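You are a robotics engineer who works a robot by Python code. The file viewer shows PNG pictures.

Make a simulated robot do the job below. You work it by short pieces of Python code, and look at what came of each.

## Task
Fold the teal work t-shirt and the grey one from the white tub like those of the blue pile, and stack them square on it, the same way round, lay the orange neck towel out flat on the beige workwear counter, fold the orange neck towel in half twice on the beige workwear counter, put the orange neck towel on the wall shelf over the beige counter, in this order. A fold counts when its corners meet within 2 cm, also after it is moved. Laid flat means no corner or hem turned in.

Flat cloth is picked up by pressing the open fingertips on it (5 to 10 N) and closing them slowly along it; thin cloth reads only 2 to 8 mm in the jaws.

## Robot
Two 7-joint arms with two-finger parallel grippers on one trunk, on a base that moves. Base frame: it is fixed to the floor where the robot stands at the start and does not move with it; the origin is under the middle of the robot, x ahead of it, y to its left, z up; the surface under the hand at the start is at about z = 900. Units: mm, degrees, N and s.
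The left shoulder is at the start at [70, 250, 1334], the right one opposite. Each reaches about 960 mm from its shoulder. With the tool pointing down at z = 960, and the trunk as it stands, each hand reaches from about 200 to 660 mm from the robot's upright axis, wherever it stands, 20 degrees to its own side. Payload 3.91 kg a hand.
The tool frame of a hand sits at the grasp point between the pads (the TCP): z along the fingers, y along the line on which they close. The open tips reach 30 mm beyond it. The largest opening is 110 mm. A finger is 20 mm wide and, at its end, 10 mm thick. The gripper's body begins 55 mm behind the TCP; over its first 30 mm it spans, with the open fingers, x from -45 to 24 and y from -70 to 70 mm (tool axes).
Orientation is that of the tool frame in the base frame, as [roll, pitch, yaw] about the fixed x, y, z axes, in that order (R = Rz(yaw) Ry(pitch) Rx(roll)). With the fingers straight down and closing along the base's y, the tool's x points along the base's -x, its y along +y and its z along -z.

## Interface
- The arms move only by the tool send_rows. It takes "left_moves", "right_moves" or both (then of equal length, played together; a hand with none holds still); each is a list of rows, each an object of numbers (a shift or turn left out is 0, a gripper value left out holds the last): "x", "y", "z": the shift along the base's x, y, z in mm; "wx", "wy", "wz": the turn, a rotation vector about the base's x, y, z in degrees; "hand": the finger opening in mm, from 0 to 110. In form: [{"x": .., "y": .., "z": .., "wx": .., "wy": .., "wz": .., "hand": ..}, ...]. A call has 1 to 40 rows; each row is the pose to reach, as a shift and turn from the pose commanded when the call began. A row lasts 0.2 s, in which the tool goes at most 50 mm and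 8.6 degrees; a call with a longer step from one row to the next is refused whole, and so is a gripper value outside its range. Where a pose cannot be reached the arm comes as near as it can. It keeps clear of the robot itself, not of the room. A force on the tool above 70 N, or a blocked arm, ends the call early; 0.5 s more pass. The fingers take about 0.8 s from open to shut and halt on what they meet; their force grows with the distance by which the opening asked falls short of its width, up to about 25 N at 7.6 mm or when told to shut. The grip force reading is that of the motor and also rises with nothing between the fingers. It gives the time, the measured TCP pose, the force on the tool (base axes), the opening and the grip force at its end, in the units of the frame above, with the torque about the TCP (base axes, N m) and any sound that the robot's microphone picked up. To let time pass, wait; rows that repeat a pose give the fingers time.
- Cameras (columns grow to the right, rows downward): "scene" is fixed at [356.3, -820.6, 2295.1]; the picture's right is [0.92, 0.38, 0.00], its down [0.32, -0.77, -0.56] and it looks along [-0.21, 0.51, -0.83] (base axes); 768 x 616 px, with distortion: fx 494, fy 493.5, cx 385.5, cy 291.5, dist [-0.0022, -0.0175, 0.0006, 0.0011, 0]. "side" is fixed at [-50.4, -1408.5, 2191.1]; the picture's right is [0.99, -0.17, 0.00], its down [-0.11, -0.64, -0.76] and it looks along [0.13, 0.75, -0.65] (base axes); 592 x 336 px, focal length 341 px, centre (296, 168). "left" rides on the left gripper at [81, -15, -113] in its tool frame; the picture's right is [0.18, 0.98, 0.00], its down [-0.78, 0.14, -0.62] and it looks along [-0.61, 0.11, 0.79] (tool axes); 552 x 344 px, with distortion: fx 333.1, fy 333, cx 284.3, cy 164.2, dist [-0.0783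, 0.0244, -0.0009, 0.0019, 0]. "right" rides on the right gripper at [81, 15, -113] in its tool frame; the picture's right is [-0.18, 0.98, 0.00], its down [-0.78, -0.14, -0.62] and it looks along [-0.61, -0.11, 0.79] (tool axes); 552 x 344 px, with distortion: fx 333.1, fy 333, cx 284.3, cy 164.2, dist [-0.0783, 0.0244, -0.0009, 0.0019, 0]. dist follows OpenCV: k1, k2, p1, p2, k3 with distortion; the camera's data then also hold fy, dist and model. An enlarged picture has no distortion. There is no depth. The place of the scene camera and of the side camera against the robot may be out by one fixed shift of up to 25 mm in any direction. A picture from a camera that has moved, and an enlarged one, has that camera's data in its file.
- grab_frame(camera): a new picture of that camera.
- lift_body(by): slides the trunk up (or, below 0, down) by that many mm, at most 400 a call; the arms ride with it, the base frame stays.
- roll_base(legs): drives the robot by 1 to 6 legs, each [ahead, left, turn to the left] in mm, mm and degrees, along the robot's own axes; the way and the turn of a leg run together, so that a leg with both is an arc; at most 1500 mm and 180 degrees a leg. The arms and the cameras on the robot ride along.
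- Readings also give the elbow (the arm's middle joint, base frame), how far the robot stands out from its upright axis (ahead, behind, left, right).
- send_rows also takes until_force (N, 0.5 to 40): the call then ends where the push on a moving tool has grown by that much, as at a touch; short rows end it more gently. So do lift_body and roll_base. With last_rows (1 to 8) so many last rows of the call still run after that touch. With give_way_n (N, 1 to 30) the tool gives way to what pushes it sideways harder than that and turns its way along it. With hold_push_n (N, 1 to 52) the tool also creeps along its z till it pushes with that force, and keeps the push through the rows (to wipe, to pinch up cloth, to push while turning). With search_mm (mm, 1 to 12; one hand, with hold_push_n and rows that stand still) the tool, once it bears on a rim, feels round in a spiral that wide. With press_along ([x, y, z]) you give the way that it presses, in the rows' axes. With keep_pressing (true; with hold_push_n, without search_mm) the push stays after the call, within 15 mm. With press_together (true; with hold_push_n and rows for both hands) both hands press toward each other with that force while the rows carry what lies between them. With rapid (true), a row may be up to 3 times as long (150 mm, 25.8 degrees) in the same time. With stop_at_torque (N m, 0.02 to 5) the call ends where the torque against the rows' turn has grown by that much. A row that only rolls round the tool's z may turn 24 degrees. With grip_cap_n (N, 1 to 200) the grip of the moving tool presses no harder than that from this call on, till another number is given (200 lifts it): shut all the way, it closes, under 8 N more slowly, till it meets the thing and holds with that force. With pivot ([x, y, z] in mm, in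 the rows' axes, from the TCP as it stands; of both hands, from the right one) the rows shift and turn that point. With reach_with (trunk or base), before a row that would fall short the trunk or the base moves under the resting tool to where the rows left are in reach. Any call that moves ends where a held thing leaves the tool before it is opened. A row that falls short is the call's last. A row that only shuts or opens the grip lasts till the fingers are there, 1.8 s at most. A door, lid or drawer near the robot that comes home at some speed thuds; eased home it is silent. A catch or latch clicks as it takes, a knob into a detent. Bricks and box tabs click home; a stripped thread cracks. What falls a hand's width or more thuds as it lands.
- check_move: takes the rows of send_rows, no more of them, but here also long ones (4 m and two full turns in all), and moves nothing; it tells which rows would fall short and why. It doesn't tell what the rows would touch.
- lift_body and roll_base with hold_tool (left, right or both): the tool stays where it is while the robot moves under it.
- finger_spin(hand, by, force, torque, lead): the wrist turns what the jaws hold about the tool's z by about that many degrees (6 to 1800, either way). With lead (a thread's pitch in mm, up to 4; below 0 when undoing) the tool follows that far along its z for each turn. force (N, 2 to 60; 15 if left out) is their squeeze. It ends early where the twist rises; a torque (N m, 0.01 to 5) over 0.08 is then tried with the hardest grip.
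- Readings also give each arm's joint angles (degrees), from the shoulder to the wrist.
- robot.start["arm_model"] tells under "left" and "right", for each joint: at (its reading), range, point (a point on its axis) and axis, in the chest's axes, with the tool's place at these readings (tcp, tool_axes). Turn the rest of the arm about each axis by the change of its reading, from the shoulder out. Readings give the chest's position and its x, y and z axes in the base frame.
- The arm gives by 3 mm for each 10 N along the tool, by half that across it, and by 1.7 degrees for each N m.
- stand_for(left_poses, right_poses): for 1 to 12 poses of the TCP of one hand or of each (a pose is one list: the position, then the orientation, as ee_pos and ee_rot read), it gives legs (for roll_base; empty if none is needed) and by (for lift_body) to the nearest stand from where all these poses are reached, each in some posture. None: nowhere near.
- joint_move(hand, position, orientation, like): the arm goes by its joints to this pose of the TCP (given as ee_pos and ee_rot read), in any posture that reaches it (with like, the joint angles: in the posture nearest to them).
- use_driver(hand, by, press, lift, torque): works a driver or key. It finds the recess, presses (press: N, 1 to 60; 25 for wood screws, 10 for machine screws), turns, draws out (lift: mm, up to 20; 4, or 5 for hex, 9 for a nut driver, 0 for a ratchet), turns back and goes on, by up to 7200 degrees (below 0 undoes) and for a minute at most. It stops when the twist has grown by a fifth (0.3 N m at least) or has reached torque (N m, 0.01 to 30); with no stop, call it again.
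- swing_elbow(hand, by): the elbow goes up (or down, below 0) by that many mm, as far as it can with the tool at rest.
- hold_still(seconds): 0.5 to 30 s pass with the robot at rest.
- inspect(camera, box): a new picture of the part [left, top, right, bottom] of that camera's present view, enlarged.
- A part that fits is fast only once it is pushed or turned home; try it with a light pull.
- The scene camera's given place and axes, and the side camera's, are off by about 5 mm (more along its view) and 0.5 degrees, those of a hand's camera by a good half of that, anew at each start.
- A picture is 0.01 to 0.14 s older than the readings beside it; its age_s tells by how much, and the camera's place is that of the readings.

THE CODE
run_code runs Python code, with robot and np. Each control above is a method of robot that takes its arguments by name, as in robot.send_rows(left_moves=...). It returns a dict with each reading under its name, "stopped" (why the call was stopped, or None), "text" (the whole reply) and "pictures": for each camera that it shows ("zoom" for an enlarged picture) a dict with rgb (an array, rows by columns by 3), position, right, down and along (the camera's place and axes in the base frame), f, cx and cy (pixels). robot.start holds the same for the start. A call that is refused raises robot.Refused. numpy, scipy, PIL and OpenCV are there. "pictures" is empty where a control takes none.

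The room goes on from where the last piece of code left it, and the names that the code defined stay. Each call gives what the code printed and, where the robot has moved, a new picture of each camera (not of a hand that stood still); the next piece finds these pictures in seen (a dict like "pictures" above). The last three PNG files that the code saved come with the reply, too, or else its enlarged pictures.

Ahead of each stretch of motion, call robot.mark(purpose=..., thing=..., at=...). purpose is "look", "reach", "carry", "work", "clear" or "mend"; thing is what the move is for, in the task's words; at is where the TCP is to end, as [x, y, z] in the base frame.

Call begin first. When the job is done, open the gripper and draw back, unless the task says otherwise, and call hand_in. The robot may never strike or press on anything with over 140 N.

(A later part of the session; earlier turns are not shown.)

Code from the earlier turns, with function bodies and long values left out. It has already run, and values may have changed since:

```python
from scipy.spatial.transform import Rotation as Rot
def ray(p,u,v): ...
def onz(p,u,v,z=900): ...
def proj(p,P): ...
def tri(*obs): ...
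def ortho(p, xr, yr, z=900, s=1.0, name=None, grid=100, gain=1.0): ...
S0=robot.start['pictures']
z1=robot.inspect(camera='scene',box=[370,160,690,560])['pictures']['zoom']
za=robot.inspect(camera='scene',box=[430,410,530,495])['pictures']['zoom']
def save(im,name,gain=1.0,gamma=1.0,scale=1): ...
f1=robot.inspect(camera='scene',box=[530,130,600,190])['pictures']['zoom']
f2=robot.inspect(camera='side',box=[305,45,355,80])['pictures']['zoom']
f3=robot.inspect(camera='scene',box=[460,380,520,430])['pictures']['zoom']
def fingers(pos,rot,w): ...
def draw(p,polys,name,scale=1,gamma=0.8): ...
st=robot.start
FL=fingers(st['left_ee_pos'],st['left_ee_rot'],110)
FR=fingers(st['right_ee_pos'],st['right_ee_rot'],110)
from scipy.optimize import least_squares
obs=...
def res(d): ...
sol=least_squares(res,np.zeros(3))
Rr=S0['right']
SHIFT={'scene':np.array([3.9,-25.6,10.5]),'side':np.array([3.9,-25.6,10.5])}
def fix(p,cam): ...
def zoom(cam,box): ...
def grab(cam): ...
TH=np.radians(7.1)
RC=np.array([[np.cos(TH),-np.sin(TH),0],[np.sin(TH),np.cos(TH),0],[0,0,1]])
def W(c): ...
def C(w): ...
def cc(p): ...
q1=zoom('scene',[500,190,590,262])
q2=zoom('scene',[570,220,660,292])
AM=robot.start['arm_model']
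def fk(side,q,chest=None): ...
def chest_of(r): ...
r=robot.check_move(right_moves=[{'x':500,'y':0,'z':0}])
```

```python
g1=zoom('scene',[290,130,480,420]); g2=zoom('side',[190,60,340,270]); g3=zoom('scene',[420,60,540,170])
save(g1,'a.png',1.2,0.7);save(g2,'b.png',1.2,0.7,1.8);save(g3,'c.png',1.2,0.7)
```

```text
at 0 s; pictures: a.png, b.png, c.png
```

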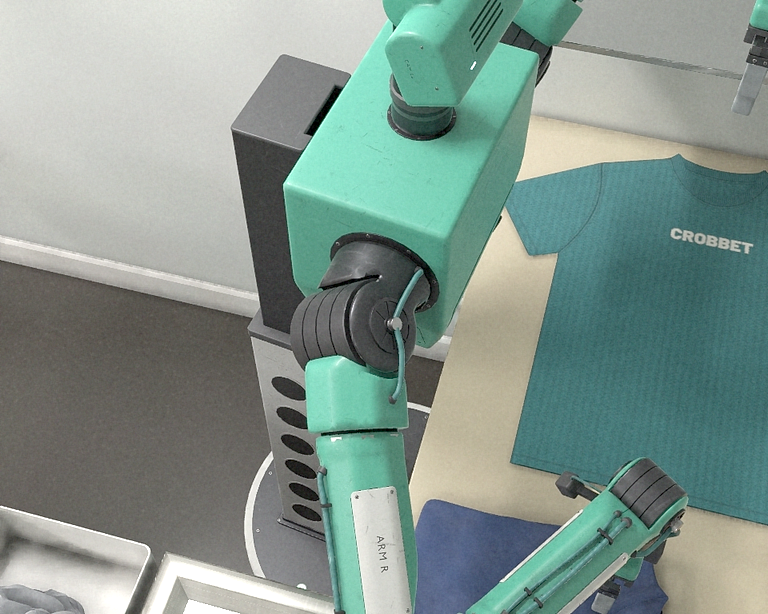

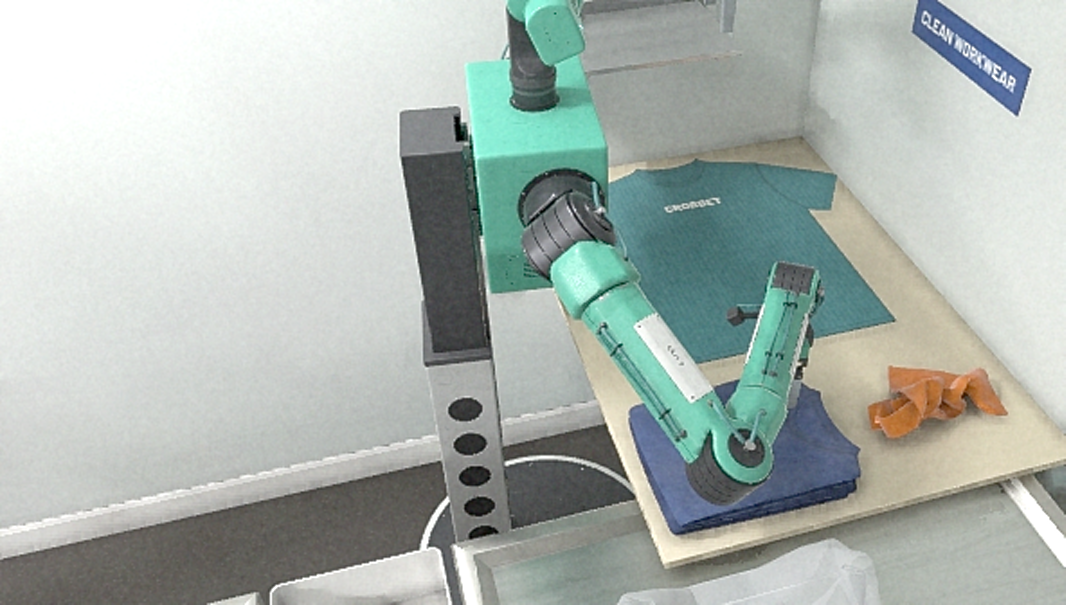

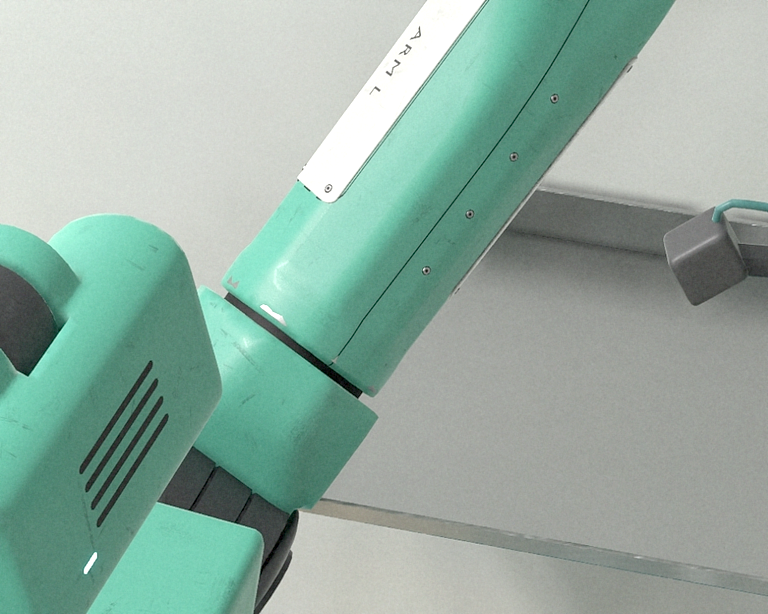

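```python
LAST={'r':robot.start}
def upd(r):
    if 'left_ee_pos' in r: LAST['r']=r
    return r
def base_c(r=None):
    r=r or LAST['r']; x,y,h=r['robot x, y, heading']; c=C([x,y,0]); return np.array([c[0],c[1],h-np.degrees(TH)])
def leg_to(a,b,h=0,frm=None):
    cur=base_c() if frm is None else np.array(frm,float); d=np.array([a,b])-cur[:2]; dh=h-cur[2]; m=np.radians(cur[2]+dh/2); t=np.radians(dh)
    k=1 if abs(t)<1e-6 else (t/2)/np.sin(t/2)
    return [float(k*(d[0]*np.cos(m)+d[1]*np.sin(m))),float(k*(-d[0]*np.sin(m)+d[1]*np.cos(m))),float(dh)]
def pose(side,r=None):
    r=r or LAST['r']; return C(r[side+'_ee_pos']),RC.T@Rot.from_euler('xyz',r[side+'_ee_rot'],degrees=True).as_matrix()
def rep(r=None):
    r=r or LAST['r']; print('t',r['clock'],'stopped:',r['stopped'],'| base',base_c(r),'chest z',r['chest position'][2])
    for s in ('left','right'):
        p,R=pose(s,r); print(' ',s,'tcp',p,'z',R[:,2].round(2).tolist(),'y',R[:,1].round(2).tolist(),'F',C(r[s+'_ft_force']),'w',r[s+'_width'],'g',r[s+'_grip_force'],'elb',C(r[s+'_elbow']),'q',np.round(r[s+'_joint angles']).astype(int).tolist())
    known=set(robot.start.keys())
    ex={k:v for k,v in r.items() if k not in known}
    if ex: print('  extra',ex)
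def mark(purpose,thing,at): robot.mark(purpose=purpose,thing=thing,at=[float(round(t,1)) for t in W(at)])
mark('reach','teal work t-shirt',[350,520,930])
lg=leg_to(-350,-45,0); print(lg)
r=upd(robot.roll_base(legs=[lg])); rep(r)
p1=zoom('scene',[385,345,545,505]); p2=zoom('side',[285,180,395,255])
ortho(cc(p1),(80,560),(-570,-170),925,2,'a.png',gain=1.6,grid=50)
sh=zoom('scene',[420,60,640,220]); save(sh,'b.png',1.2,0.8)
sh2=zoom('side',[240,35,360,115]); save(sh2,'c.png',1.2,0.8)
```

```text
[-348.24884203673247, -65.83538154780315, 7.199999999999999]
t 2.4 stopped: None | base [-340.6  -47.8    0.5] chest z 1333.3
  left tcp [  58.1  115.5 1512.3] z [-0.0, 0.0, -1.0] y [-0.01, 1.0, 0.0] F [ 0.3  0.1 -0.2] w 109.9 g 0.1 elb [-121.2  434.4 1624.9] q [154, 38, -109, 106, 143, -100, 64]
  right tcp [ 105.6 -283.3  999.3] z [-0.0, 0.0, -1.0] y [-0.01, 1.0, 0.0] F [0.4 0.  0.5] w 109.9 g 0.1 elb [ -86.2 -602.  1151.1] q [42, 53, -58, 125, 63, -97, 62]
at 2 s; pictures: scene, right, left, side, a.png, b.png, c.png
```

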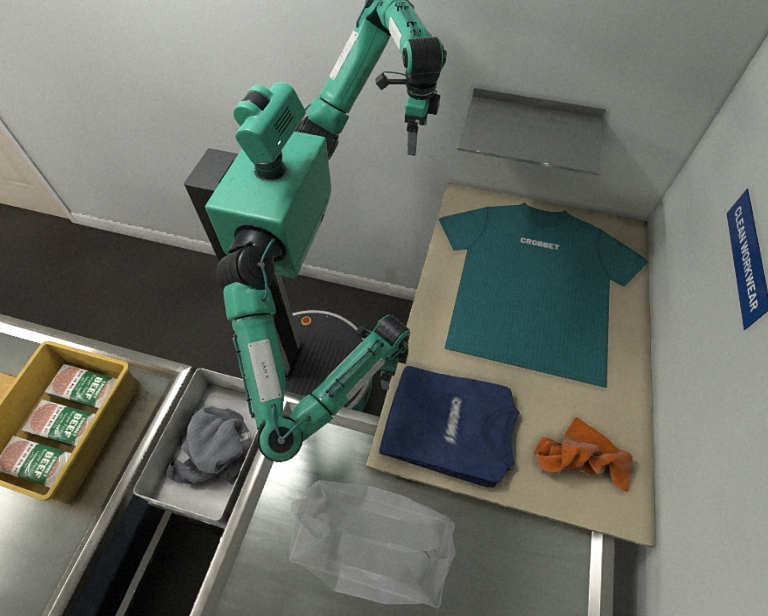

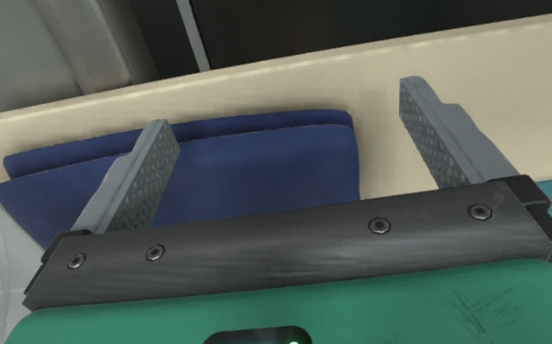

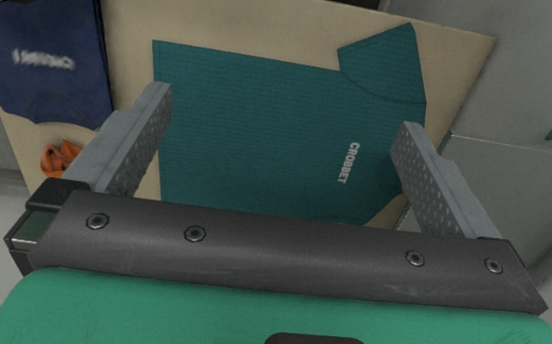

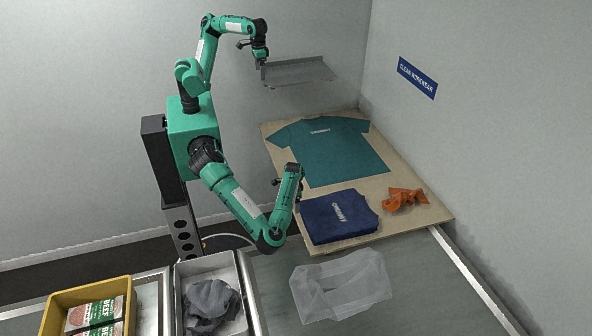

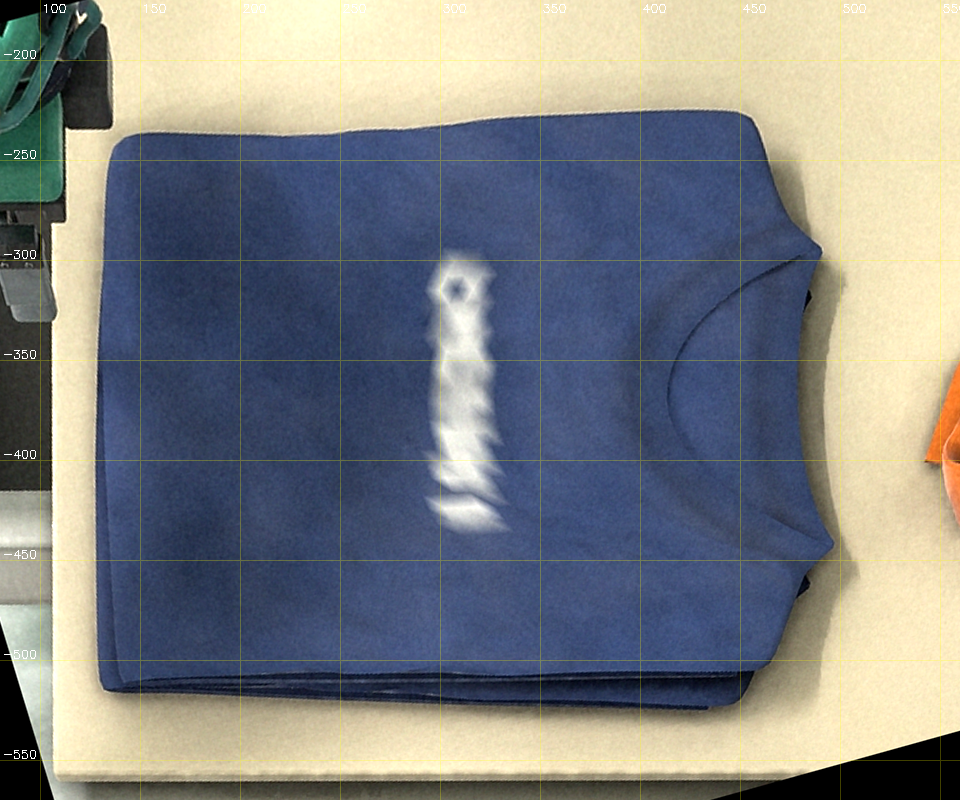

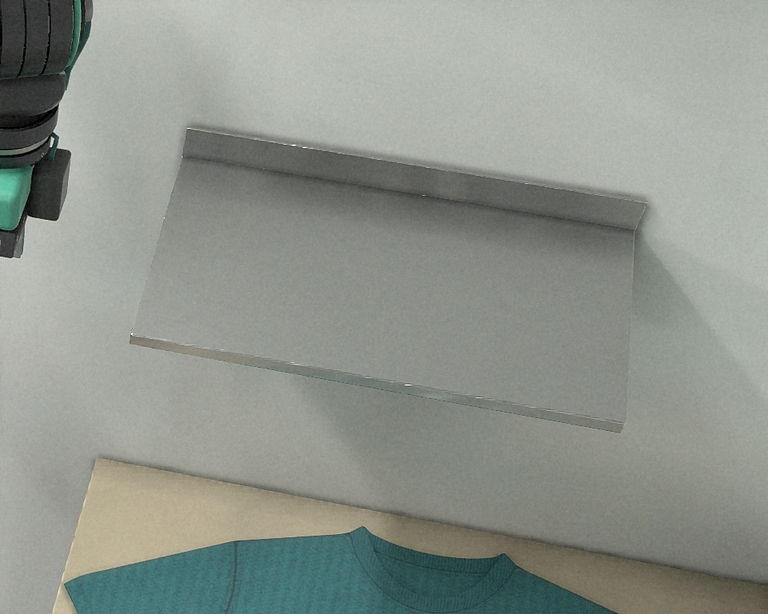

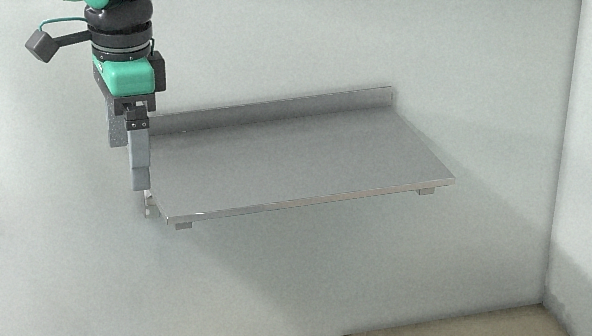

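```python
for n,(u1,u2) in {'FL':((131,334),(168,217)),'FR':((623,422),(455,178)),'BR':((635,229),(393,107))}.items(): print(n,tri((cc(sh),*u1),(cc(sh2),*u2)))
print('bracket',onz(cc(sh2),183,228,1268),onz(cc(sh2),427,194,1268))
hl=zoom('left',[130,0,520,240]); save(hl,'a.png',1.2,0.8,1.6)
hr=zoom('right',[0,0,552,344])
ortho(cc(seen['left']),(50,800),(-600,650),902,0.8,'b.png',gain=1.5,grid=50)
s3=zoom('side',[250,60,290,110]); save(s3,'c.png',1.2,0.8,1.5)
```

```text
FL (array([ 144.2,  331.9, 1300.3]), [1.950366232074884, 1.9503662320750361])
FR (array([ 564.9,  338. , 1296.4]), [2.239234676356534, 2.2392346763564546])
BR (array([ 567.7,  604.5, 1294.9]), [4.062722429794563, 4.062722429794605])
bracket [ 170.5  353.2 1268. ] [ 532.   353.1 1268. ]
at 2 s; pictures: a.png, b.png, c.png
```

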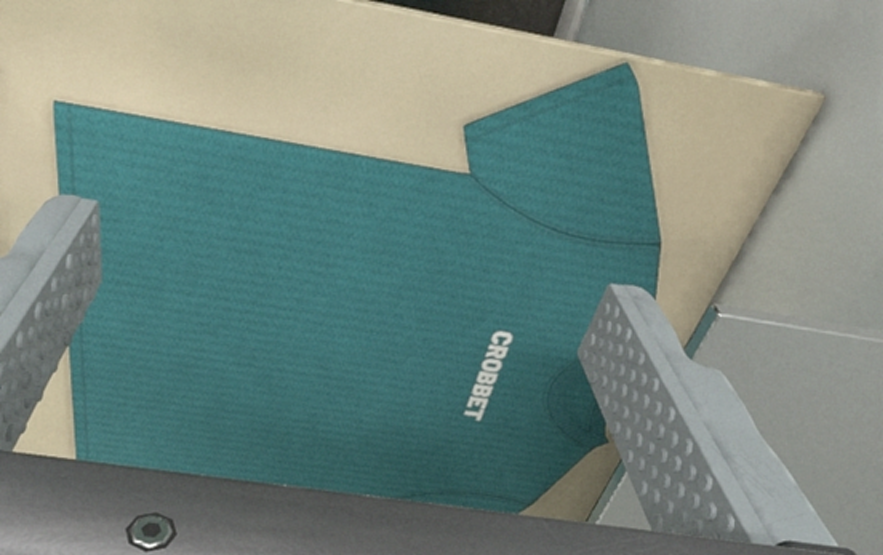

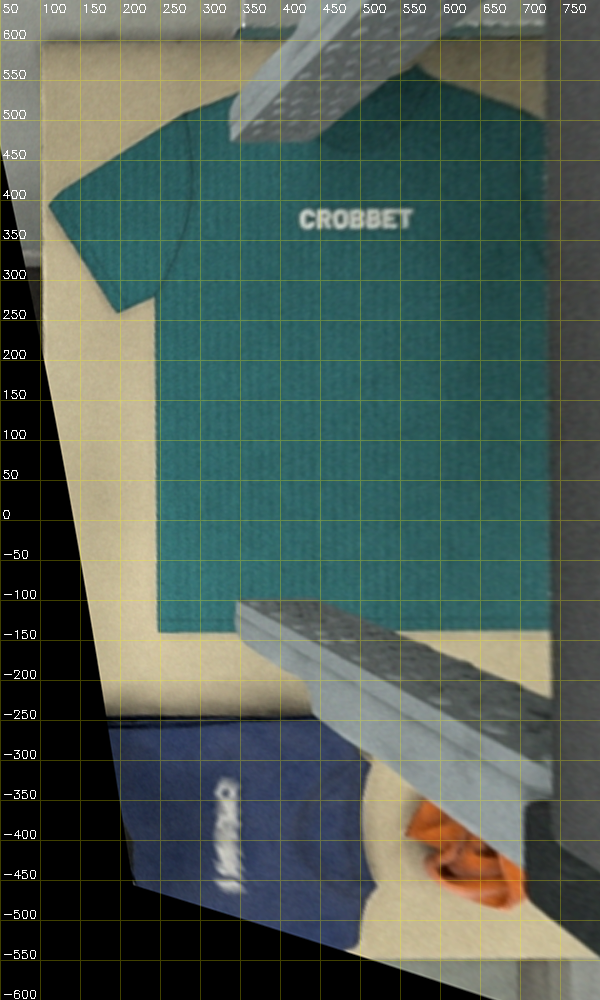

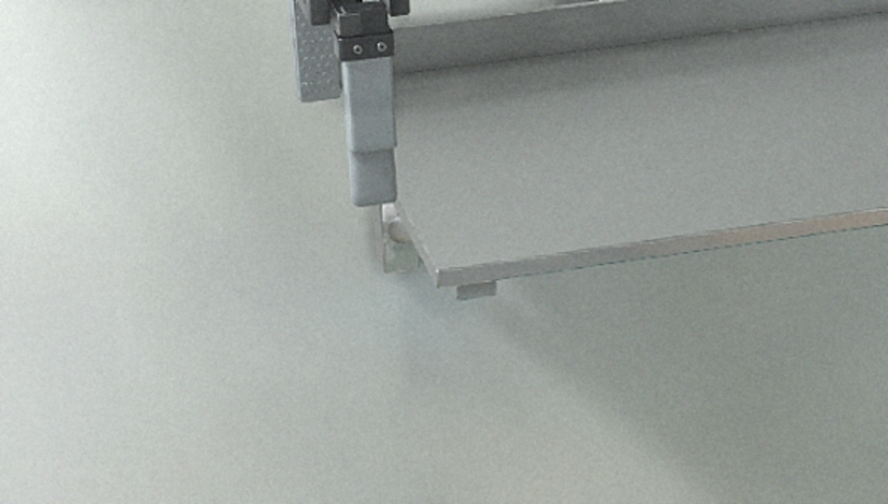

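```python
def onplane(p,u,v,ax,val):
    o,d=ray(p,u,v); return o+d*(val-o[ax])/d[ax]
print('bracket foot',onplane(cc(s3),400/1.5,270/1.5,1,598),'strut',onplane(cc(s3),397/1.5,230/1.5,1,590))
print('floor/base top', tri((cc(fix(seen['scene'],'scene')),306,321),(cc(fix(seen['side'],'side')),204,246)))
def dbox(P,lo,hi):
    d=np.maximum(np.maximum(np.array(lo)-P,P-np.array(hi)),0); return np.linalg.norm(d,axis=-1)
def dseg(P,A,B):
    A=np.array(A,float);B=np.array(B,float); t=np.clip((P-A)@(B-A)/((B-A)@(B-A)),0,1); return np.linalg.norm(P-A-t[:,None]*(B-A),axis=-1)
def arm_spheres(side,q,chest):
    tcp,R,pts,ax=fk(side,q,chest); S=[]
    for t in np.linspace(0,1,8): S.append([*(pts[1]+(pts[3]-pts[1])*t),58 if t in(0,1) else 50,0])
    for t in np.linspace(0.15,1,7): S.append([*(pts[3]+(pts[5]-pts[3])*t),55 if t==1 else 42,1])
    for loc,rad in (((0,0,-140),48),((0,0,-105),48),((-10,38,-72),36),((-10,-38,-72),36),((88,-15 if side=='left' else 15,-120),28),((-45,0,-110),28)):
        S.append([*(tcp+R@np.array(loc)),rad,2])
    return np.array(S),tcp,R,pts
def clearance(side,q,chest):
    S,tcp,R,pts=arm_spheres(side,q,chest); P=S[:,:3]; rad=S[:,3]
    D={'lwall':600-P[:,1],'fwall':870-P[:,0],'shelf':dbox(P,(142,332,1268),(570,620,1300)),
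       'counter':dbox(P,(104,-552,870),(900,620,901)),'pile':dbox(P,(128,-520,890),(498,-222,PILE_TOP)),'steel':dbox(P,(-1500,-1500,500),(900,-403,885)),
       'strut':np.minimum(dseg(P,(172,600,BRZ),(172,400,1275)),dseg(P,(535,600,BRZ),(535,400,1275)))-14}
    out={k:(v-rad) for k,v in D.items()}
    k=min(out,key=lambda k:out[k].min()); return float(out[k].min()),k,int(out[k].argmin())
PILE_TOP=930;BRZ=1110
def chest_c(r=None,base=None,z=None):
    r=r or LAST['r']
    if base is None:
        cp,cR=chest_of(r); cp=C(cp); 
        if z is not None: cp[2]=z
        return cp,RC.T@cR
    Rz=Rot.from_euler('z',base[2],degrees=True).as_matrix()
    return np.array([base[0],base[1],z if z is not None else r['chest position'][2]])+Rz@np.array([2.5,0,0]),Rz@Rot.from_euler('y',0.17,degrees=True).as_matrix()
def swivel(side,pts,chest):
    s,e,w=pts[1],pts[3],pts[5]; n=(w-s)/np.linalg.norm(w-s); dn=np.array([0,0,-1.]); u=dn-n*(dn@n); u/=np.linalg.norm(u); v=np.cross(n,u)
    d=e-s; ang=np.degrees(np.arctan2(d@v,d@u)); return ang if side=='left' else -ang
def ik(side,p,R,q0,chest,sw=None,it=60):
    q=np.array(q0,float); lim=np.array(AM[side]['range'])
    for i in range(it):
        t,Rt,pts,ax=fk(side,q,chest)
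        e=np.r_[(p-t)/300.,Rot.from_matrix(R@Rt.T).as_rotvec()]
        J=np.vstack([np.cross(ax,t-pts).T/300.,ax.T])
        if sw is not None:
            s0=swivel(side,pts,chest); g=[]
            for j in range(7):
                if j<4:
                    dq=q.copy();dq[j]+=0.1; g.append((swivel(side,fk(side,dq,chest)[2],chest)-s0)/0.1)
                else: g.append(0)
            J=np.vstack([J,np.array(g)*0.3]); e=np.r_[e,0.3*np.radians((sw-s0+180)%360-180)]
        if np.linalg.norm(e)<5e-4: break
        d=J.T@np.linalg.solve(J@J.T+1e-3*np.eye(len(e)),e); d=np.degrees(d); d*=min(1,12/max(np.abs(d).max(),1e-9))
        q=np.clip(q+d,lim[:,0]+1,lim[:,1]-1)
    t,Rt,pts,ax=fk(side,q,chest)
    return q,float(np.linalg.norm(p-t)),float(np.degrees(Rot.from_matrix(R@Rt.T).magnitude()))
RD=np.array([[-1,0,0],[0,1,0],[0,0,-1.]])
def ori(yaw=0,tilt=0,toward=0):
    # fingers down, closing along b at yaw 0; then the fingers lean by tilt toward the heading `toward`
    ax=np.array([np.sin(np.radians(toward)),-np.cos(np.radians(toward)),0])
    return Rot.from_rotvec(ax*np.radians(tilt)).as_matrix()@Rot.from_euler('z',yaw,degrees=True).as_matrix()@RD
print(ori(90,30,90).round(2))
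ch=chest_c()
for s in ('left','right'): print(s,swivel(s,fk(s,LAST['r'][s+'_joint angles'],ch)[2],ch),clearance(s,LAST['r'][s+'_joint angles'],ch))
for tilt in (0,20,35):
  for sw in (0,20,40,60):
    q,e1,e2=ik('left',np.array([349,518,930.]),ori(90,tilt,90),[50,20,-20,70,20,-90,0],ch,sw)
    print(tilt,sw,q.round(),round(e1),round(e2),fk('left',q,ch)[2][3],clearance('left',q,ch))
```

```text
bracket foot [ 175.8  598.  1164.2] strut [ 173.9  590.  1196.4]
floor/base top (array([-421.2,  153.3,  277.1]), [10.020599981411578, 10.02059998141192])
[[-0.  -1.   0. ]
 [-0.9  0.   0.5]
 [-0.5  0.  -0.9]]
left 116.81654435521952 (107.00621228719615, 'lwall', 7)
right 70.89318228379713 (107.51803456827645, 'pile', 18)
0 0 [ 48.  20.  17.  46.   0. -97.  63.] 0 0 [  19.2  350.7 1096.1] (8.99731339079517, 'lwall', 20)
0 20 [ 47.  28.  -1.  46.  19. -95.  71.] 0 0 [   0.8  392.  1103.6] (8.983083392768663, 'lwall', 20)
0 40 [ 48.  35. -20.  46.  38. -92.  78.] 0 0 [ -11.   430.4 1125.5] (8.998211023173667, 'lwall', 20)
0 60 [ 53.  41. -42.  46.  56. -86.  84.] 0 0 [ -15.1  461.3 1159.1] (-4.037506163545636, 'strut', 11)
20 0 [ 43.  15.  15.  55. -18. -92.  66.] 0 0 [   7.5  315.7 1065.3] (49.33410958610068, 'lwall', 20)
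20 20 [ 42.  24.  -2.  55.  -0. -94.  76.] 0 0 [  -9.9  367.3 1074.4] (49.3351963599722, 'lwall', 20)
20 40 [ 44.  32. -21.  55.  18. -92.  85.] 0 0 [ -19.5  414.9 1100.5] (49.33505989445371, 'lwall', 20)
20 60 [ 50.  40. -42.  55.  35. -88.  93.] 0 0 [ -20.2  452.9 1140.5] (30.534698203930432, 'strut', 11)
35 0 [ 41.  12.  13.  57. -33. -87.  70.] 0 0 [  -1.1  293.2 1048.7] (48.84091209762869, 'counter', 19)
35 20 [ 40.  21.  -4.  57. -16. -91.  79.] 0 0 [ -15.5  348.2 1058.1] (48.82997724060135, 'counter', 19)
35 40 [ 42.  30. -23.  57.   2. -92.  89.] 0 0 [ -21.4  398.8 1085. ] (48.8273270336166, 'counter', 19)
35 60 [ 48.  37. -44.  57.  20. -90.  98.] 0 0 [ -18.1  438.8 1126.2] (48.8259450017116, 'counter', 19)
at 2 s; pictures: none, as the robot has not moved
```

```python
BRZ=1170
def jpath(side,q0,q1,ch,n=21):
    t0=fk(side,q0,ch)[0];t1=fk(side,q1,ch)[0]; worst=(1e9,);dev=0;zmin=1e9
    for t in np.linspace(0,1,n):
        q=np.array(q0)*(1-t)+np.array(q1)*t; c=clearance(side,q,ch); p=fk(side,q,ch)[0]
        dev=max(dev,dseg(p[None],t0,t1)[0]); zmin=min(zmin,p[2])
        if c[0]<worst[0]: worst=(round(c[0]),c[1],c[2],round(t,2))
    return worst,round(dev),round(zmin)
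q0=LAST['r']['left_joint angles']
for P in ([60,250,1030],[120,300,1020],[150,380,1000],[200,420,1000],[60,150,1050]):
  for yaw in (45,90):
    for sw in (25,45):
      q,e1,e2=ik('left',np.array(P,float),ori(yaw,20,90),[42,24,-2,55,0,-94,76],ch,sw)
      print(P,yaw,sw,q.round(),round(e1),round(e2),jpath('left',q0,q,ch))
```

```text
[60, 250, 1030] 45 25 [  15.   21.  -17.  135.    8. -114.   63.] 113 34 ((-3, 'shelf', 7, np.float64(0.5)), 153, 1079)
[60, 250, 1030] 45 45 [  22.   37.  -30.  133.   36. -114.   91.] 78 24 ((28, 'shelf', 7, np.float64(0.55)), 96, 1042)
[60, 250, 1030] 90 25 [  15.   21.  -17.  135.    8. -114.  108.] 113 34 ((-3, 'shelf', 7, np.float64(0.5)), 153, 1079)
[60, 250, 1030] 90 45 [  22.   37.  -30.  133.   36. -114.  136.] 78 24 ((28, 'shelf', 7, np.float64(0.55)), 96, 1042)
[120, 300, 1020] 45 25 [  16.   22.  -10.  123.    6. -114.   53.] 78 23 ((0, 'shelf', 7, np.float64(0.5)), 178, 1046)
[120, 300, 1020] 45 45 [  22.   38.  -24.  122.   30. -114.   76.] 54 16 ((14, 'shelf', 10, np.float64(0.65)), 125, 1025)
[120, 300, 1020] 90 25 [  16.   22.  -10.  123.    6. -114.   98.] 78 23 ((0, 'shelf', 7, np.float64(0.5)), 178, 1046)
[120, 300, 1020] 90 45 [  21.   38.  -24.  122.   30. -114.  121.] 54 16 ((14, 'shelf', 10, np.float64(0.65)), 125, 1025)
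[150, 380, 1000] 45 25 [  15.   24.   -1.  113.    5. -114.   42.] 42 13 ((2, 'shelf', 9, np.float64(0.6)), 206, 1009)
[150, 380, 1000] 45 45 [  17.   40.  -14.  113.   26. -114.   62.] 25 8 ((-5, 'shelf', 11, np.float64(0.7)), 162, 1001)
[150, 380, 1000] 90 25 [  15.   24.   -1.  113.    5. -114.   87.] 42 13 ((2, 'shelf', 9, np.float64(0.6)), 206, 1009)
[150, 380, 1000] 90 45 [  17.   40.  -14.  113.   26. -114.  107.] 25 8 ((-5, 'shelf', 11, np.float64(0.7)), 162, 1001)
[200, 420, 1000] 45 25 [  21.   26.   -0.  102.    5. -114.   38.] 24 7 ((-18, 'shelf', 14, np.float64(0.9)), 214, 1004)
[200, 420, 1000] 45 45 [  23.   40.  -15.  102.   25. -114.   56.] 9 3 ((-38, 'shelf', 11, np.float64(0.75)), 174, 1000)
[200, 420, 1000] 90 25 [  21.   26.   -0.  102.    5. -114.   83.] 24 7 ((-18, 'shelf', 14, np.float64(0.9)), 214, 1004)
[200, 420, 1000] 90 45 [  23.   40.  -15.  102.   25. -114.  101.] 9 3 ((-38, 'shelf', 11, np.float64(0.75)), 174, 1000)
[60, 150, 1050] 45 25 [  28.   13.  -33.  135.   20. -114.   87.] 154 46 ((-18, 'shelf', 7, np.float64(0.55)), 83, 1131)
[60, 150, 1050] 45 45 [  37.   28.  -47.  131.   48. -114.  113.] 98 30 ((5, 'shelf', 7, np.float64(0.6)), 59, 1068)
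[60, 150, 1050] 90 25 [  28.   13.  -33.  135.   20. -114.  132.] 154 46 ((-18, 'shelf', 7, np.float64(0.55)), 83, 1131)
[60, 150, 1050] 90 45 [  37.   28.  -47.  131.   48. -114.  158.] 98 30 ((5, 'shelf', 7, np.float64(0.6)), 59, 1068)
at 2 s; pictures: none, as the robot has not moved
```

```python
res_=[]
for P in ([60,200,1030],[100,250,1020],[140,280,1000],[40,300,1050],[100,330,1020]):
  for tilt,tw in ((35,30),(35,60),(45,45)):
    for sw in (35,50,62):
      q,e1,e2=ik('left',np.array(P,float),ori(60,tilt,tw),[22,37,-20,115,20,-100,76],ch,sw)
      if e1<3: res_.append((jpath('left',q0,q,ch),P,tilt,tw,sw,q.round().tolist()))
res_.sort(key=lambda x:-x[0][0][0])
for x in res_[:12]: print(x)
```

```text
(((44, 'shelf', 10, np.float64(0.55)), 100, 1030), [60, 200, 1030], 35, 30, 62, [29.0, 48.0, -59.0, 143.0, 15.0, -113.0, 125.0])
(((32, 'shelf', 10, np.float64(0.55)), 133, 1020), [100, 250, 1020], 35, 30, 50, [10.0, 43.0, -31.0, 138.0, 10.0, -106.0, 102.0])
(((31, 'lwall', 7, np.float64(1.0)), 110, 1020), [100, 250, 1020], 35, 30, 62, [19.0, 52.0, -43.0, 138.0, 16.0, -104.0, 114.0])
(((29, 'shelf', 10, np.float64(0.5)), 175, 1020), [100, 330, 1020], 35, 30, 50, [-4.0, 44.0, -9.0, 136.0, 14.0, -98.0, 90.0])
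(((28, 'shelf', 10, np.float64(0.5)), 178, 1020), [100, 330, 1020], 45, 45, 50, [-0.0, 43.0, -20.0, 136.0, -4.0, -104.0, 90.0])
(((26, 'shelf', 11, np.float64(0.6)), 124, 1000), [140, 280, 1000], 35, 30, 62, [17.0, 51.0, -37.0, 130.0, 17.0, -96.0, 108.0])
(((26, 'lwall', 7, np.float64(1.0)), 130, 1020), [100, 330, 1020], 35, 60, 62, [17.0, 53.0, -34.0, 132.0, 19.0, -114.0, 101.0])
(((24, 'lwall', 7, np.float64(1.0)), 150, 1020), [100, 330, 1020], 45, 45, 62, [7.0, 53.0, -31.0, 136.0, 3.0, -105.0, 102.0])
(((21, 'shelf', 10, np.float64(0.55)), 149, 1000), [140, 280, 1000], 35, 30, 50, [9.0, 43.0, -26.0, 130.0, 11.0, -99.0, 97.0])
(((21, 'shelf', 10, np.float64(0.55)), 124, 1000), [140, 280, 1000], 45, 45, 62, [23.0, 48.0, -49.0, 128.0, 3.0, -108.0, 109.0])
(((20, 'shelf', 10, np.float64(0.55)), 151, 1000), [140, 280, 1000], 45, 45, 50, [13.0, 41.0, -36.0, 128.0, -5.0, -107.0, 97.0])
(((16, 'shelf', 7, np.float64(0.45)), 169, 1020), [100, 250, 1020], 35, 30, 35, [3.0, 31.0, -20.0, 138.0, 1.0, -108.0, 87.0])
at 2 s; pictures: none, as the robot has not moved
```

```python
from scipy.spatial.transform import Slerp
from scipy.interpolate import PchipInterpolator
CMD={s:pose(s) for s in ('left','right')}
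def plan(way,step=40,rstep=7.5,n=None,smooth=True):
    # way: {side:[(p,R,hand),...]} in the counter frame, same count for both; gives {side:[(p,R,hand)]} per row
    sides=list(way); K=len(way[sides[0]]); full={}
    for s in sides:
        p,R=CMD[s]; lst=[(np.array(p,float),R,None)]
        for w in way[s]:
            lst.append((lst[-1][0] if w[0] is None else np.array(w[0],float), lst[-1][1] if w[1] is None else w[1], w[2] if len(w)>2 else None))
        full[s]=lst
    T=[0]
    for k in range(K):
        T.append(T[-1]+max(0.3,max(max(np.linalg.norm(full[s][k+1][0]-full[s][k][0])/step,np.degrees(Rot.from_matrix(full[s][k+1][1]@full[s][k][1].T).magnitude())/rstep) for s in sides)))
    T=np.array(T); N=n or int(np.ceil(T[-1]-1e-6))
    while True:
        ts=np.linspace(0,T[-1],N+1); out={}; ok=True
        for s in sides:
            P=np.array([w[0] for w in full[s]])
            Pi=PchipInterpolator(T,P)(ts) if (smooth and K>1) else np.stack([np.interp(ts,T,P[:,i]) for i in range(3)],-1)
            Ri=Slerp(T,Rot.from_matrix(np.array([w[1] for w in full[s]])))(np.clip(ts,0,T[-1]))
            if np.linalg.norm(np.diff(Pi,axis=0),axis=1).max()>49 or np.degrees((Ri[1:]*Ri[:-1].inv()).magnitude()).max()>8.4: ok=False
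            out[s]=[(Pi[i],Ri[i].as_matrix(),full[s][min(K,int(np.searchsorted(T,ts[i]-1e-6)))][2]) for i in range(1,N+1)]
        if ok: return out
        N+=1
def torows(s,lst,start=None):
    p0,R0=start or CMD[s]; rows=[]
    for p,R,h in lst:
        d=W(p-p0); w=W(np.degrees(Rot.from_matrix(R@R0.T).as_rotvec()))
        row=dict(x=float(d[0]),y=float(d[1]),z=float(d[2]),wx=float(w[0]),wy=float(w[1]),wz=float(w[2]))
        if h is not None: row['hand']=float(h)
        rows.append(row)
    return rows
def simu(pl,ch=None,q0=None,verbose=False,sw=None):
    ch=ch or chest_c(); outq={}
    for s,lst in pl.items():
        q=np.array((q0 or {}).get(s,LAST['r'][s+'_joint angles']),float); worst=(1e9,); me=0
        for i,(p,R,h) in enumerate(lst):
            q,e1,e2=ik(s,p,R,q,ch,None if sw is None else sw.get(s)); c=clearance(s,q,ch); me=max(me,e1+3*e2)
            if c[0]<worst[0]: worst=(round(c[0]),c[1],c[2],i)
            if verbose: pts=fk(s,q,ch)[2]; print(i,p.round(),q.round(),pts[3].round(),round(swivel(s,pts,ch)),round(c[0]),c[1],round(e1))
        pts=fk(s,q,ch)[2]; print(' sim',s,len(lst),'rows; min clear',worst,'ik err',round(me),'end q',q.round().astype(int).tolist(),'elbow',pts[3].round(),'sw',round(swivel(s,pts,ch))); outq[s]=q
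    return outq
def chk(pl):
    kw={s+'_moves':torows(s,l[:40]) for s,l in pl.items()}; t=robot.check_move(**kw)['text']; print(' check:',t); return t=='every row is in reach'
def run(pl,quiet=False,**opt):
    N=len(next(iter(pl.values())))
    for i in range(0,N,40):
        r=upd(robot.send_rows(**{s+'_moves':torows(s,l[i:i+40]) for s,l in pl.items()},**opt))
        for s,l in pl.items():
            tgt=l[min(i+39,N-1)]; pm,Rm=pose(s,r)
            if r['stopped'] or 'hold_push_n' in opt or np.linalg.norm(pm-tgt[0])>8: CMD[s]=(pm,Rm)
            else: CMD[s]=(tgt[0],tgt[1])
        if r['stopped']: break
    if not quiet: rep(r)
    return r
def sync():
    for s in ('left','right'): CMD[s]=pose(s)
pl=plan({'left':[([110,90,1250],ori(20,5,45),60),([170,150,1030],ori(45,15,45),50),([300,400,1000],ori(80,20,80),50),([349,505,975],ori(90,20,90),50)]})
simu(pl,verbose=True); chk(pl)
```

```text
0 [  65.  106. 1473.] [ 152.   37. -111.  109.  140.  -94.   68.] [-106.  431. 1621.] 119 111 lwall 0
1 [  72.   99. 1434.] [ 150.   36. -113.  113.  137.  -89.   72.] [ -96.  428. 1617.] 121 114 lwall 0
2 [  79.   95. 1395.] [ 148.   36. -115.  117.  134.  -84.   76.] [ -84.  424. 1613.] 122 118 lwall 0
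3 [  87.   92. 1357.] [ 146.   34. -118.  119.  130.  -79.   80.] [ -71.  418. 1609.] 124 124 lwall 0
4 [  95.   91. 1319.] [ 144.   33. -121.  121.  126.  -75.   85.] [ -56.  411. 1604.] 126 131 lwall 0
5 [ 103.   90. 1281.] [ 141.   32. -124.  123.  122.  -70.   89.] [ -40.  402. 1597.] 127 140 lwall 0
6 [ 112.   90. 1243.] [ 138.   29. -128.  123.  117.  -65.   95.] [ -23.  390. 1590.] 129 152 lwall 0
7 [ 120.   93. 1200.] [ 135.   27. -132.  124.  111.  -60.  102.] [  -5.  375. 1582.] 132 167 lwall 0
8 [ 129.  100. 1154.] [ 132.   24. -136.  124.  104.  -55.  110.] [  16.  359. 1569.] 134 163 shelf 0
9 [ 139.  111. 1109.] [ 128.   22. -141.  123.   96.  -51.  118.] [  37.  345. 1552.] 137 140 shelf 0
10 [ 149.  124. 1070.] [ 124.   20. -145.  122.   90.  -48.  126.] [  54.  334. 1533.] 140 119 shelf 0
11 [ 160.  138. 1042.] [ 120.   21. -146.  120.   84.  -48.  132.] [  66.  338. 1509.] 139 95 shelf 0
12 [ 173.  153. 1029.] [ 118.   22. -146.  118.   81.  -50.  136.] [  69.  350. 1492.] 138 75 shelf 0
13 [ 187.  175. 1022.] [ 116.   25. -146.  115.   82.  -52.  136.] [  67.  367. 1480.] 137 55 shelf 0
14 [ 205.  206. 1018.] [ 115.   29. -146.  112.   82.  -54.  135.] [  61.  389. 1468.] 135 32 shelf 0
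15 [ 223.  242. 1014.] [ 114.   32. -146.  108.   83.  -55.  133.] [  52.  412. 1457.] 134 5 shelf 0
16 [ 243.  282. 1012.] [ 113.   36. -146.  103.   84.  -57.  130.] [  42.  431. 1446.] 133 -24 shelf 0
17 [ 263.  323. 1009.] [ 112.   38. -146.   98.   85.  -57.  127.] [  35.  446. 1436.] 133 -42 shelf 0
18 [ 282.  363. 1005.] [ 110.   40. -146.   92.   88.  -58.  125.] [  31.  455. 1426.] 133 -42 shelf 0
19 [ 300.  400. 1000.] [ 108.   41. -146.   85.   90.  -58.  123.] [  31.  459. 1414.] 134 -42 shelf 0
20 [317. 435. 993.] [ 106.   41. -145.   78.   93.  -58.  118.] [  32.  461. 1400.] 134 -42 shelf 0
21 [333. 470. 984.] [ 102.   41. -144.   70.   96.  -58.  114.] [  36.  460. 1383.] 135 -42 shelf 0
22 [349. 505. 975.] [  98.   40. -142.   61.  100.  -59.  109.] [  42.  456. 1361.] 136 -42 shelf 0
 sim left 23 rows; min clear (-42, 'shelf', 11, 17) ik err 0 end q [98, 40, -142, 61, 100, -59, 109] elbow [  42.  456. 1361.] sw 136
 check: every row is in reach
at 2 s; pictures: scene, side
```

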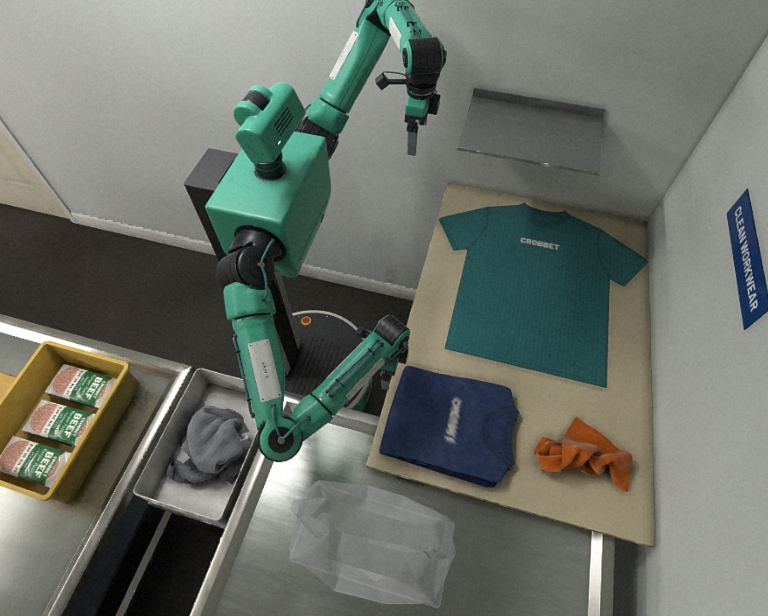

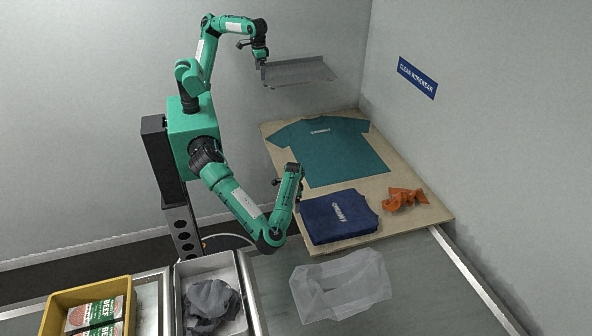

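```python
pl=plan({'left':[([150,110,1080],ori(45,20,30),50)],'right':[([300,-150,1020],ori(-70,0,0),50)]})
qq=simu(pl); chk(pl)
q=qq['left']
for sw in range(130,30,-12):
    q,e1,e2=ik('left',np.array([150,110,1080.]),ori(45,20,30),q,ch,sw); print(sw,q.round(),round(e1),fk('left',q,ch)[2][3].round(),clearance('left',q,ch))
```

```text
sim left 12 rows; min clear (101, 'lwall', 7, 2) ik err 0 end q [124, 18, -143, 125, 78, -52, 147] elbow [  57.  320. 1537.] sw 139
 sim right 12 rows; min clear (107, 'pile', 18, 0) ik err 0 end q [54, 19, -53, 85, 52, -106, 119] elbow [  52. -410. 1117.] sw 51
 check: every row is in reach
130 [ 119.   24. -136.  125.   75.  -60.  145.] 0 [  63.  357. 1499.] (108.2253430233759, 'shelf', 10)
118 [ 110.   31. -125.  125.   72.  -71.  141.] 0 [  65.  398. 1443.] (73.96103480178402, 'shelf', 9)
106 [  99.   36. -113.  125.   68.  -81.  137.] 0 [  62.  426. 1380.] (41.89522726060906, 'shelf', 9)
94 [  87.   39. -100.  125.   64.  -91.  133.] 0 [  54.  442. 1313.] (31.224587871352398, 'shelf', 7)
82 [  74.   39.  -85.  125.   58. -101.  128.] 0 [  40.  444. 1245.] (46.07707513729302, 'shelf', 9)
70 [  61.   37.  -71.  125.   52. -110.  121.] 0 [  23.  432. 1179.] (74.7810979281544, 'shelf', 10)
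58 [  50.   33.  -58.  125.   44. -114.  113.] 13 [   2.  408. 1118.] (107.99330325022382, 'shelf', 10)
46 [  41.   26.  -47.  125.   34. -114.  103.] 38 [ -21.  371. 1066.] (143.4811712392116, 'shelf', 11)
34 [  34.   19.  -38.  126.   22. -114.   91.] 57 [ -44.  323. 1023.] (134.2193131566127, 'counter', 7)
at 2 s; pictures: scene, side
```

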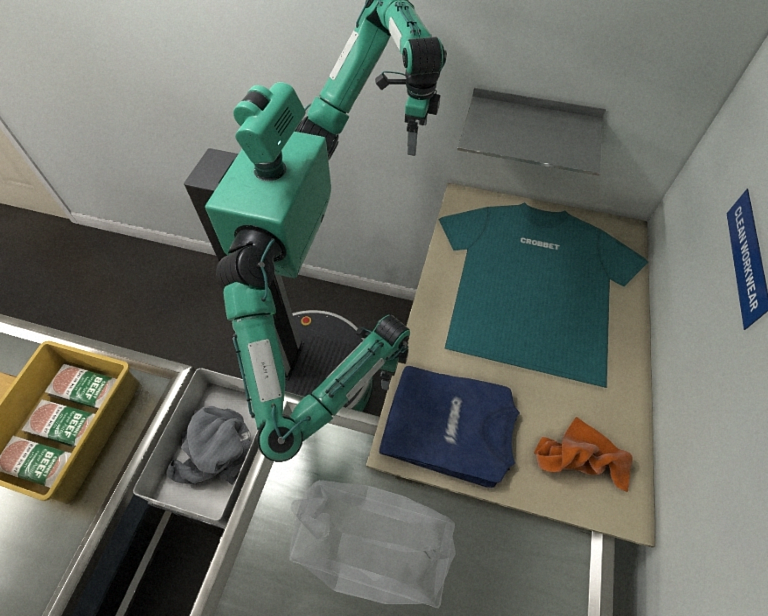

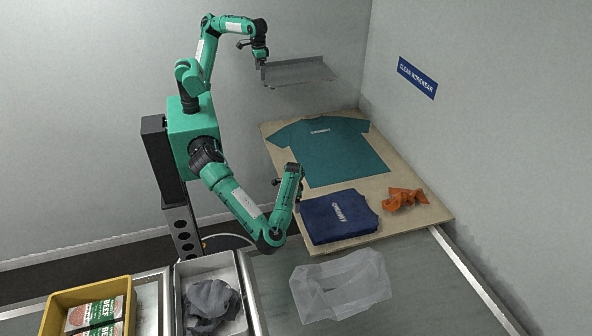

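```python
pl=plan({'left':[([140,165,1060],ori(45,22,25),45)],'right':[([330,-130,1010],ori(85,0,0),45)]})
qq=simu(pl)
q=qq['left']
for sw in range(118,50,-12):
    q,e1,e2=ik('left',np.array([140,165,1060.]),ori(45,22,25),q,ch,sw); print(sw,q.round(),round(e1),fk('left',q,ch)[2][3].round(),clearance('left',q,ch))
mark('reach','teal work t-shirt',[350,508,930])
r=run(pl)
print(swivel('left',fk('left',r['left_joint angles'],chest_c())[2],None),swivel('right',fk('right',r['right_joint angles'],chest_c())[2],None))
```

```text
sim left 12 rows; min clear (84, 'lwall', 7, 3) ik err 0 end q [120, 30, -144, 130, 64, -56, 148] elbow [  43.  396. 1498.] sw 133
 sim right 12 rows; min clear (106, 'pile', 18, 0) ik err 0 end q [67, 20, -72, 76, 66, -93, -33] elbow [  89. -412. 1187.] sw 69
118 [ 110.   39. -131.  130.   62.  -69.  141.] 0 [  35.  448. 1430.] (60.51565834033882, 'shelf', 10)
106 [  98.   45. -117.  130.   59.  -78.  135.] 0 [  23.  478. 1366.] (54.934494473595265, 'shelf', 10)
94 [  84.   49. -101.  130.   56.  -88.  129.] 0 [   7.  494. 1299.] (48.39604913093876, 'lwall', 7)
82 [ 68.  49. -83. 130.  51. -97. 123.] 0 [ -12.  495. 1231.] (47.045677438961775, 'lwall', 7)
70 [  53.   46.  -66.  130.   46. -105.  115.] 0 [ -34.  482. 1165.] (60.172266270016394, 'lwall', 7)
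58 [  41.   41.  -52.  130.   38. -113.  106.] 0 [ -56.  455. 1103.] (87.20045206044006, 'lwall', 7)
t 5.9 stopped: None | base [-340.9  -47.8    0.5] chest z 1333.8
  left tcp [ 135.5  165.1 1061.7] z [0.34, 0.16, -0.93] y [-0.68, 0.72, -0.13] F [ 0.3 -0.1  0.4] w 45.1 g 0.0 elb [  23.1  468.9 1394.1] q [103, 43, -123, 131, 60, -75, 139]
  right tcp [ 326.6 -129.6 1011.3] z [0.0, 0.01, -1.0] y [-1.0, 0.09, -0.0] F [ 0.1 -0.1 -0.2] w 44.8 g 0.1 elb [  84.  -415.6 1187. ] q [66, 21, -72, 78, 66, -94, -32]
  extra {"left joints allow a turn about the tool's z of": [320.0, -40.0], "right joints allow a turn about the tool's z of": [220.0, -140.0]}
110.54418861513096 69.10062878520885
at 6 s; pictures: scene, right, left, side
```

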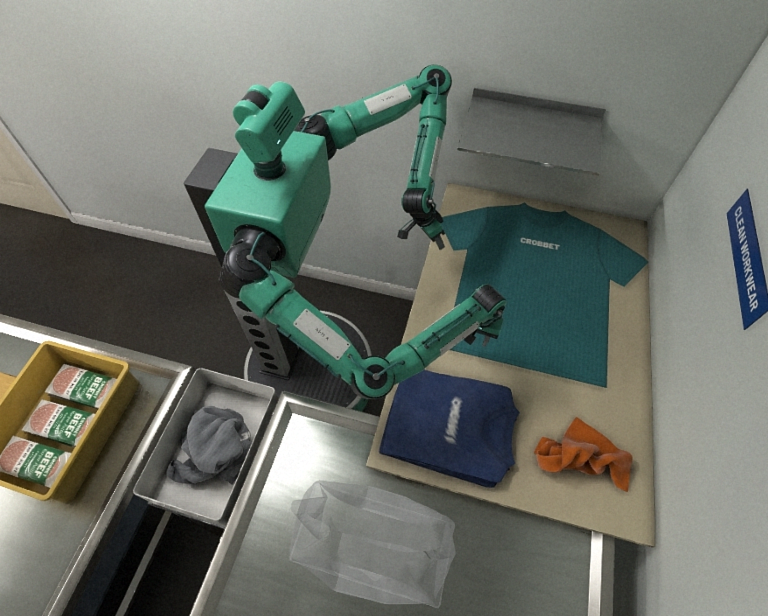

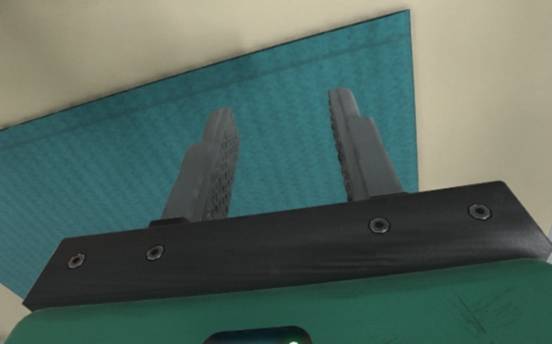

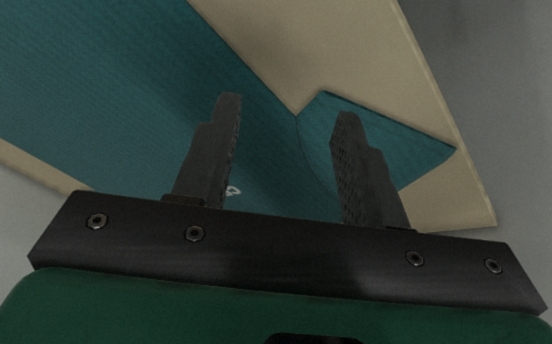

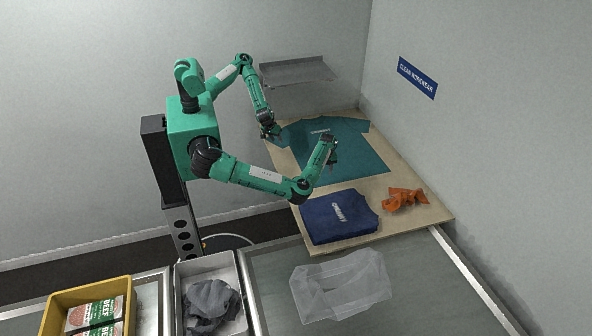

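```python
def run(pl,quiet=False,**opt):
    N=len(next(iter(pl.values())))
    for i in range(0,N,40):
        r=upd(robot.send_rows(**{s+'_moves':torows(s,l[i:i+40]) for s,l in pl.items()},**opt)); sync()
        if r['stopped']: break
    if not quiet: rep(r)
    return r
def rep(r=None):
    r=r or LAST['r']; print('t',r['clock'],'stopped:',r['stopped'],'| base',base_c(r),'chest z',r['chest position'][2]); ch=chest_c(r)
    for s in ('left','right'):
        p,R=pose(s,r); q=r[s+'_joint angles']; c=clearance(s,q,ch)
        print(' ',s,'tcp',p,'z',R[:,2].round(2).tolist(),'y',R[:,1].round(2).tolist(),'F',C(r[s+'_ft_force']),'w',r[s+'_width'],'g',r[s+'_grip_force'],'elb',C(r[s+'_elbow']).round(),'q',np.round(q).astype(int).tolist(),'sw',round(swivel(s,fk(s,q,ch)[2],ch)),'clr',round(c[0]),c[1])
    known=set(robot.start.keys())
    ex={k:v for k,v in r.items() if k not in known and 'joints allow' not in k}
    if ex: print('  extra',ex)
r=upd(robot.swing_elbow(hand='left',by=-290)); sync(); rep(r)
pl=plan({'left':[([270,380,1000],ori(80,20,75),45),([350,505,965],ori(90,20,90),45)],'right':[([345,-122,985],ori(90,0,0),45),([350,-120,965],ori(90,0,0),45)]})
simu(pl)
```

```text
t 8.5 stopped: None | base [-340.9  -47.8    0.5] chest z 1334.0
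  left tcp [ 135.4  165.1 1061.6] z [0.34, 0.16, -0.93] y [-0.68, 0.72, -0.13] F [ 0.3 -0.   0.2] w 45.1 g 0.1 elb [ -63.  451. 1098.] q [40, 40, -50, 131, 37, -114, 106] sw 57 clr 89 lwall
  right tcp [ 326.8 -129.6 1011.3] z [0.0, 0.01, -1.0] y [-1.0, 0.09, -0.0] F [-0.3 -0.4 -0.1] w 44.8 g 0.1 elb [  85. -416. 1188.] q [66, 21, -72, 78, 66, -93, -32] sw 69 clr 149 pile
 sim left 11 rows; min clear (36, 'shelf', 14, 6) ik err 0 end q [51, 41, -42, 59, 35, -93, 95] elbow [ -20.  458. 1148.] sw 59
 sim right 11 rows; min clear (100, 'counter', 17, 10) ik err 0 end q [65, 16, -74, 67, 65, -88, -42] elbow [  90. -384. 1176.] sw 70
at 8 s; pictures: scene, side
```

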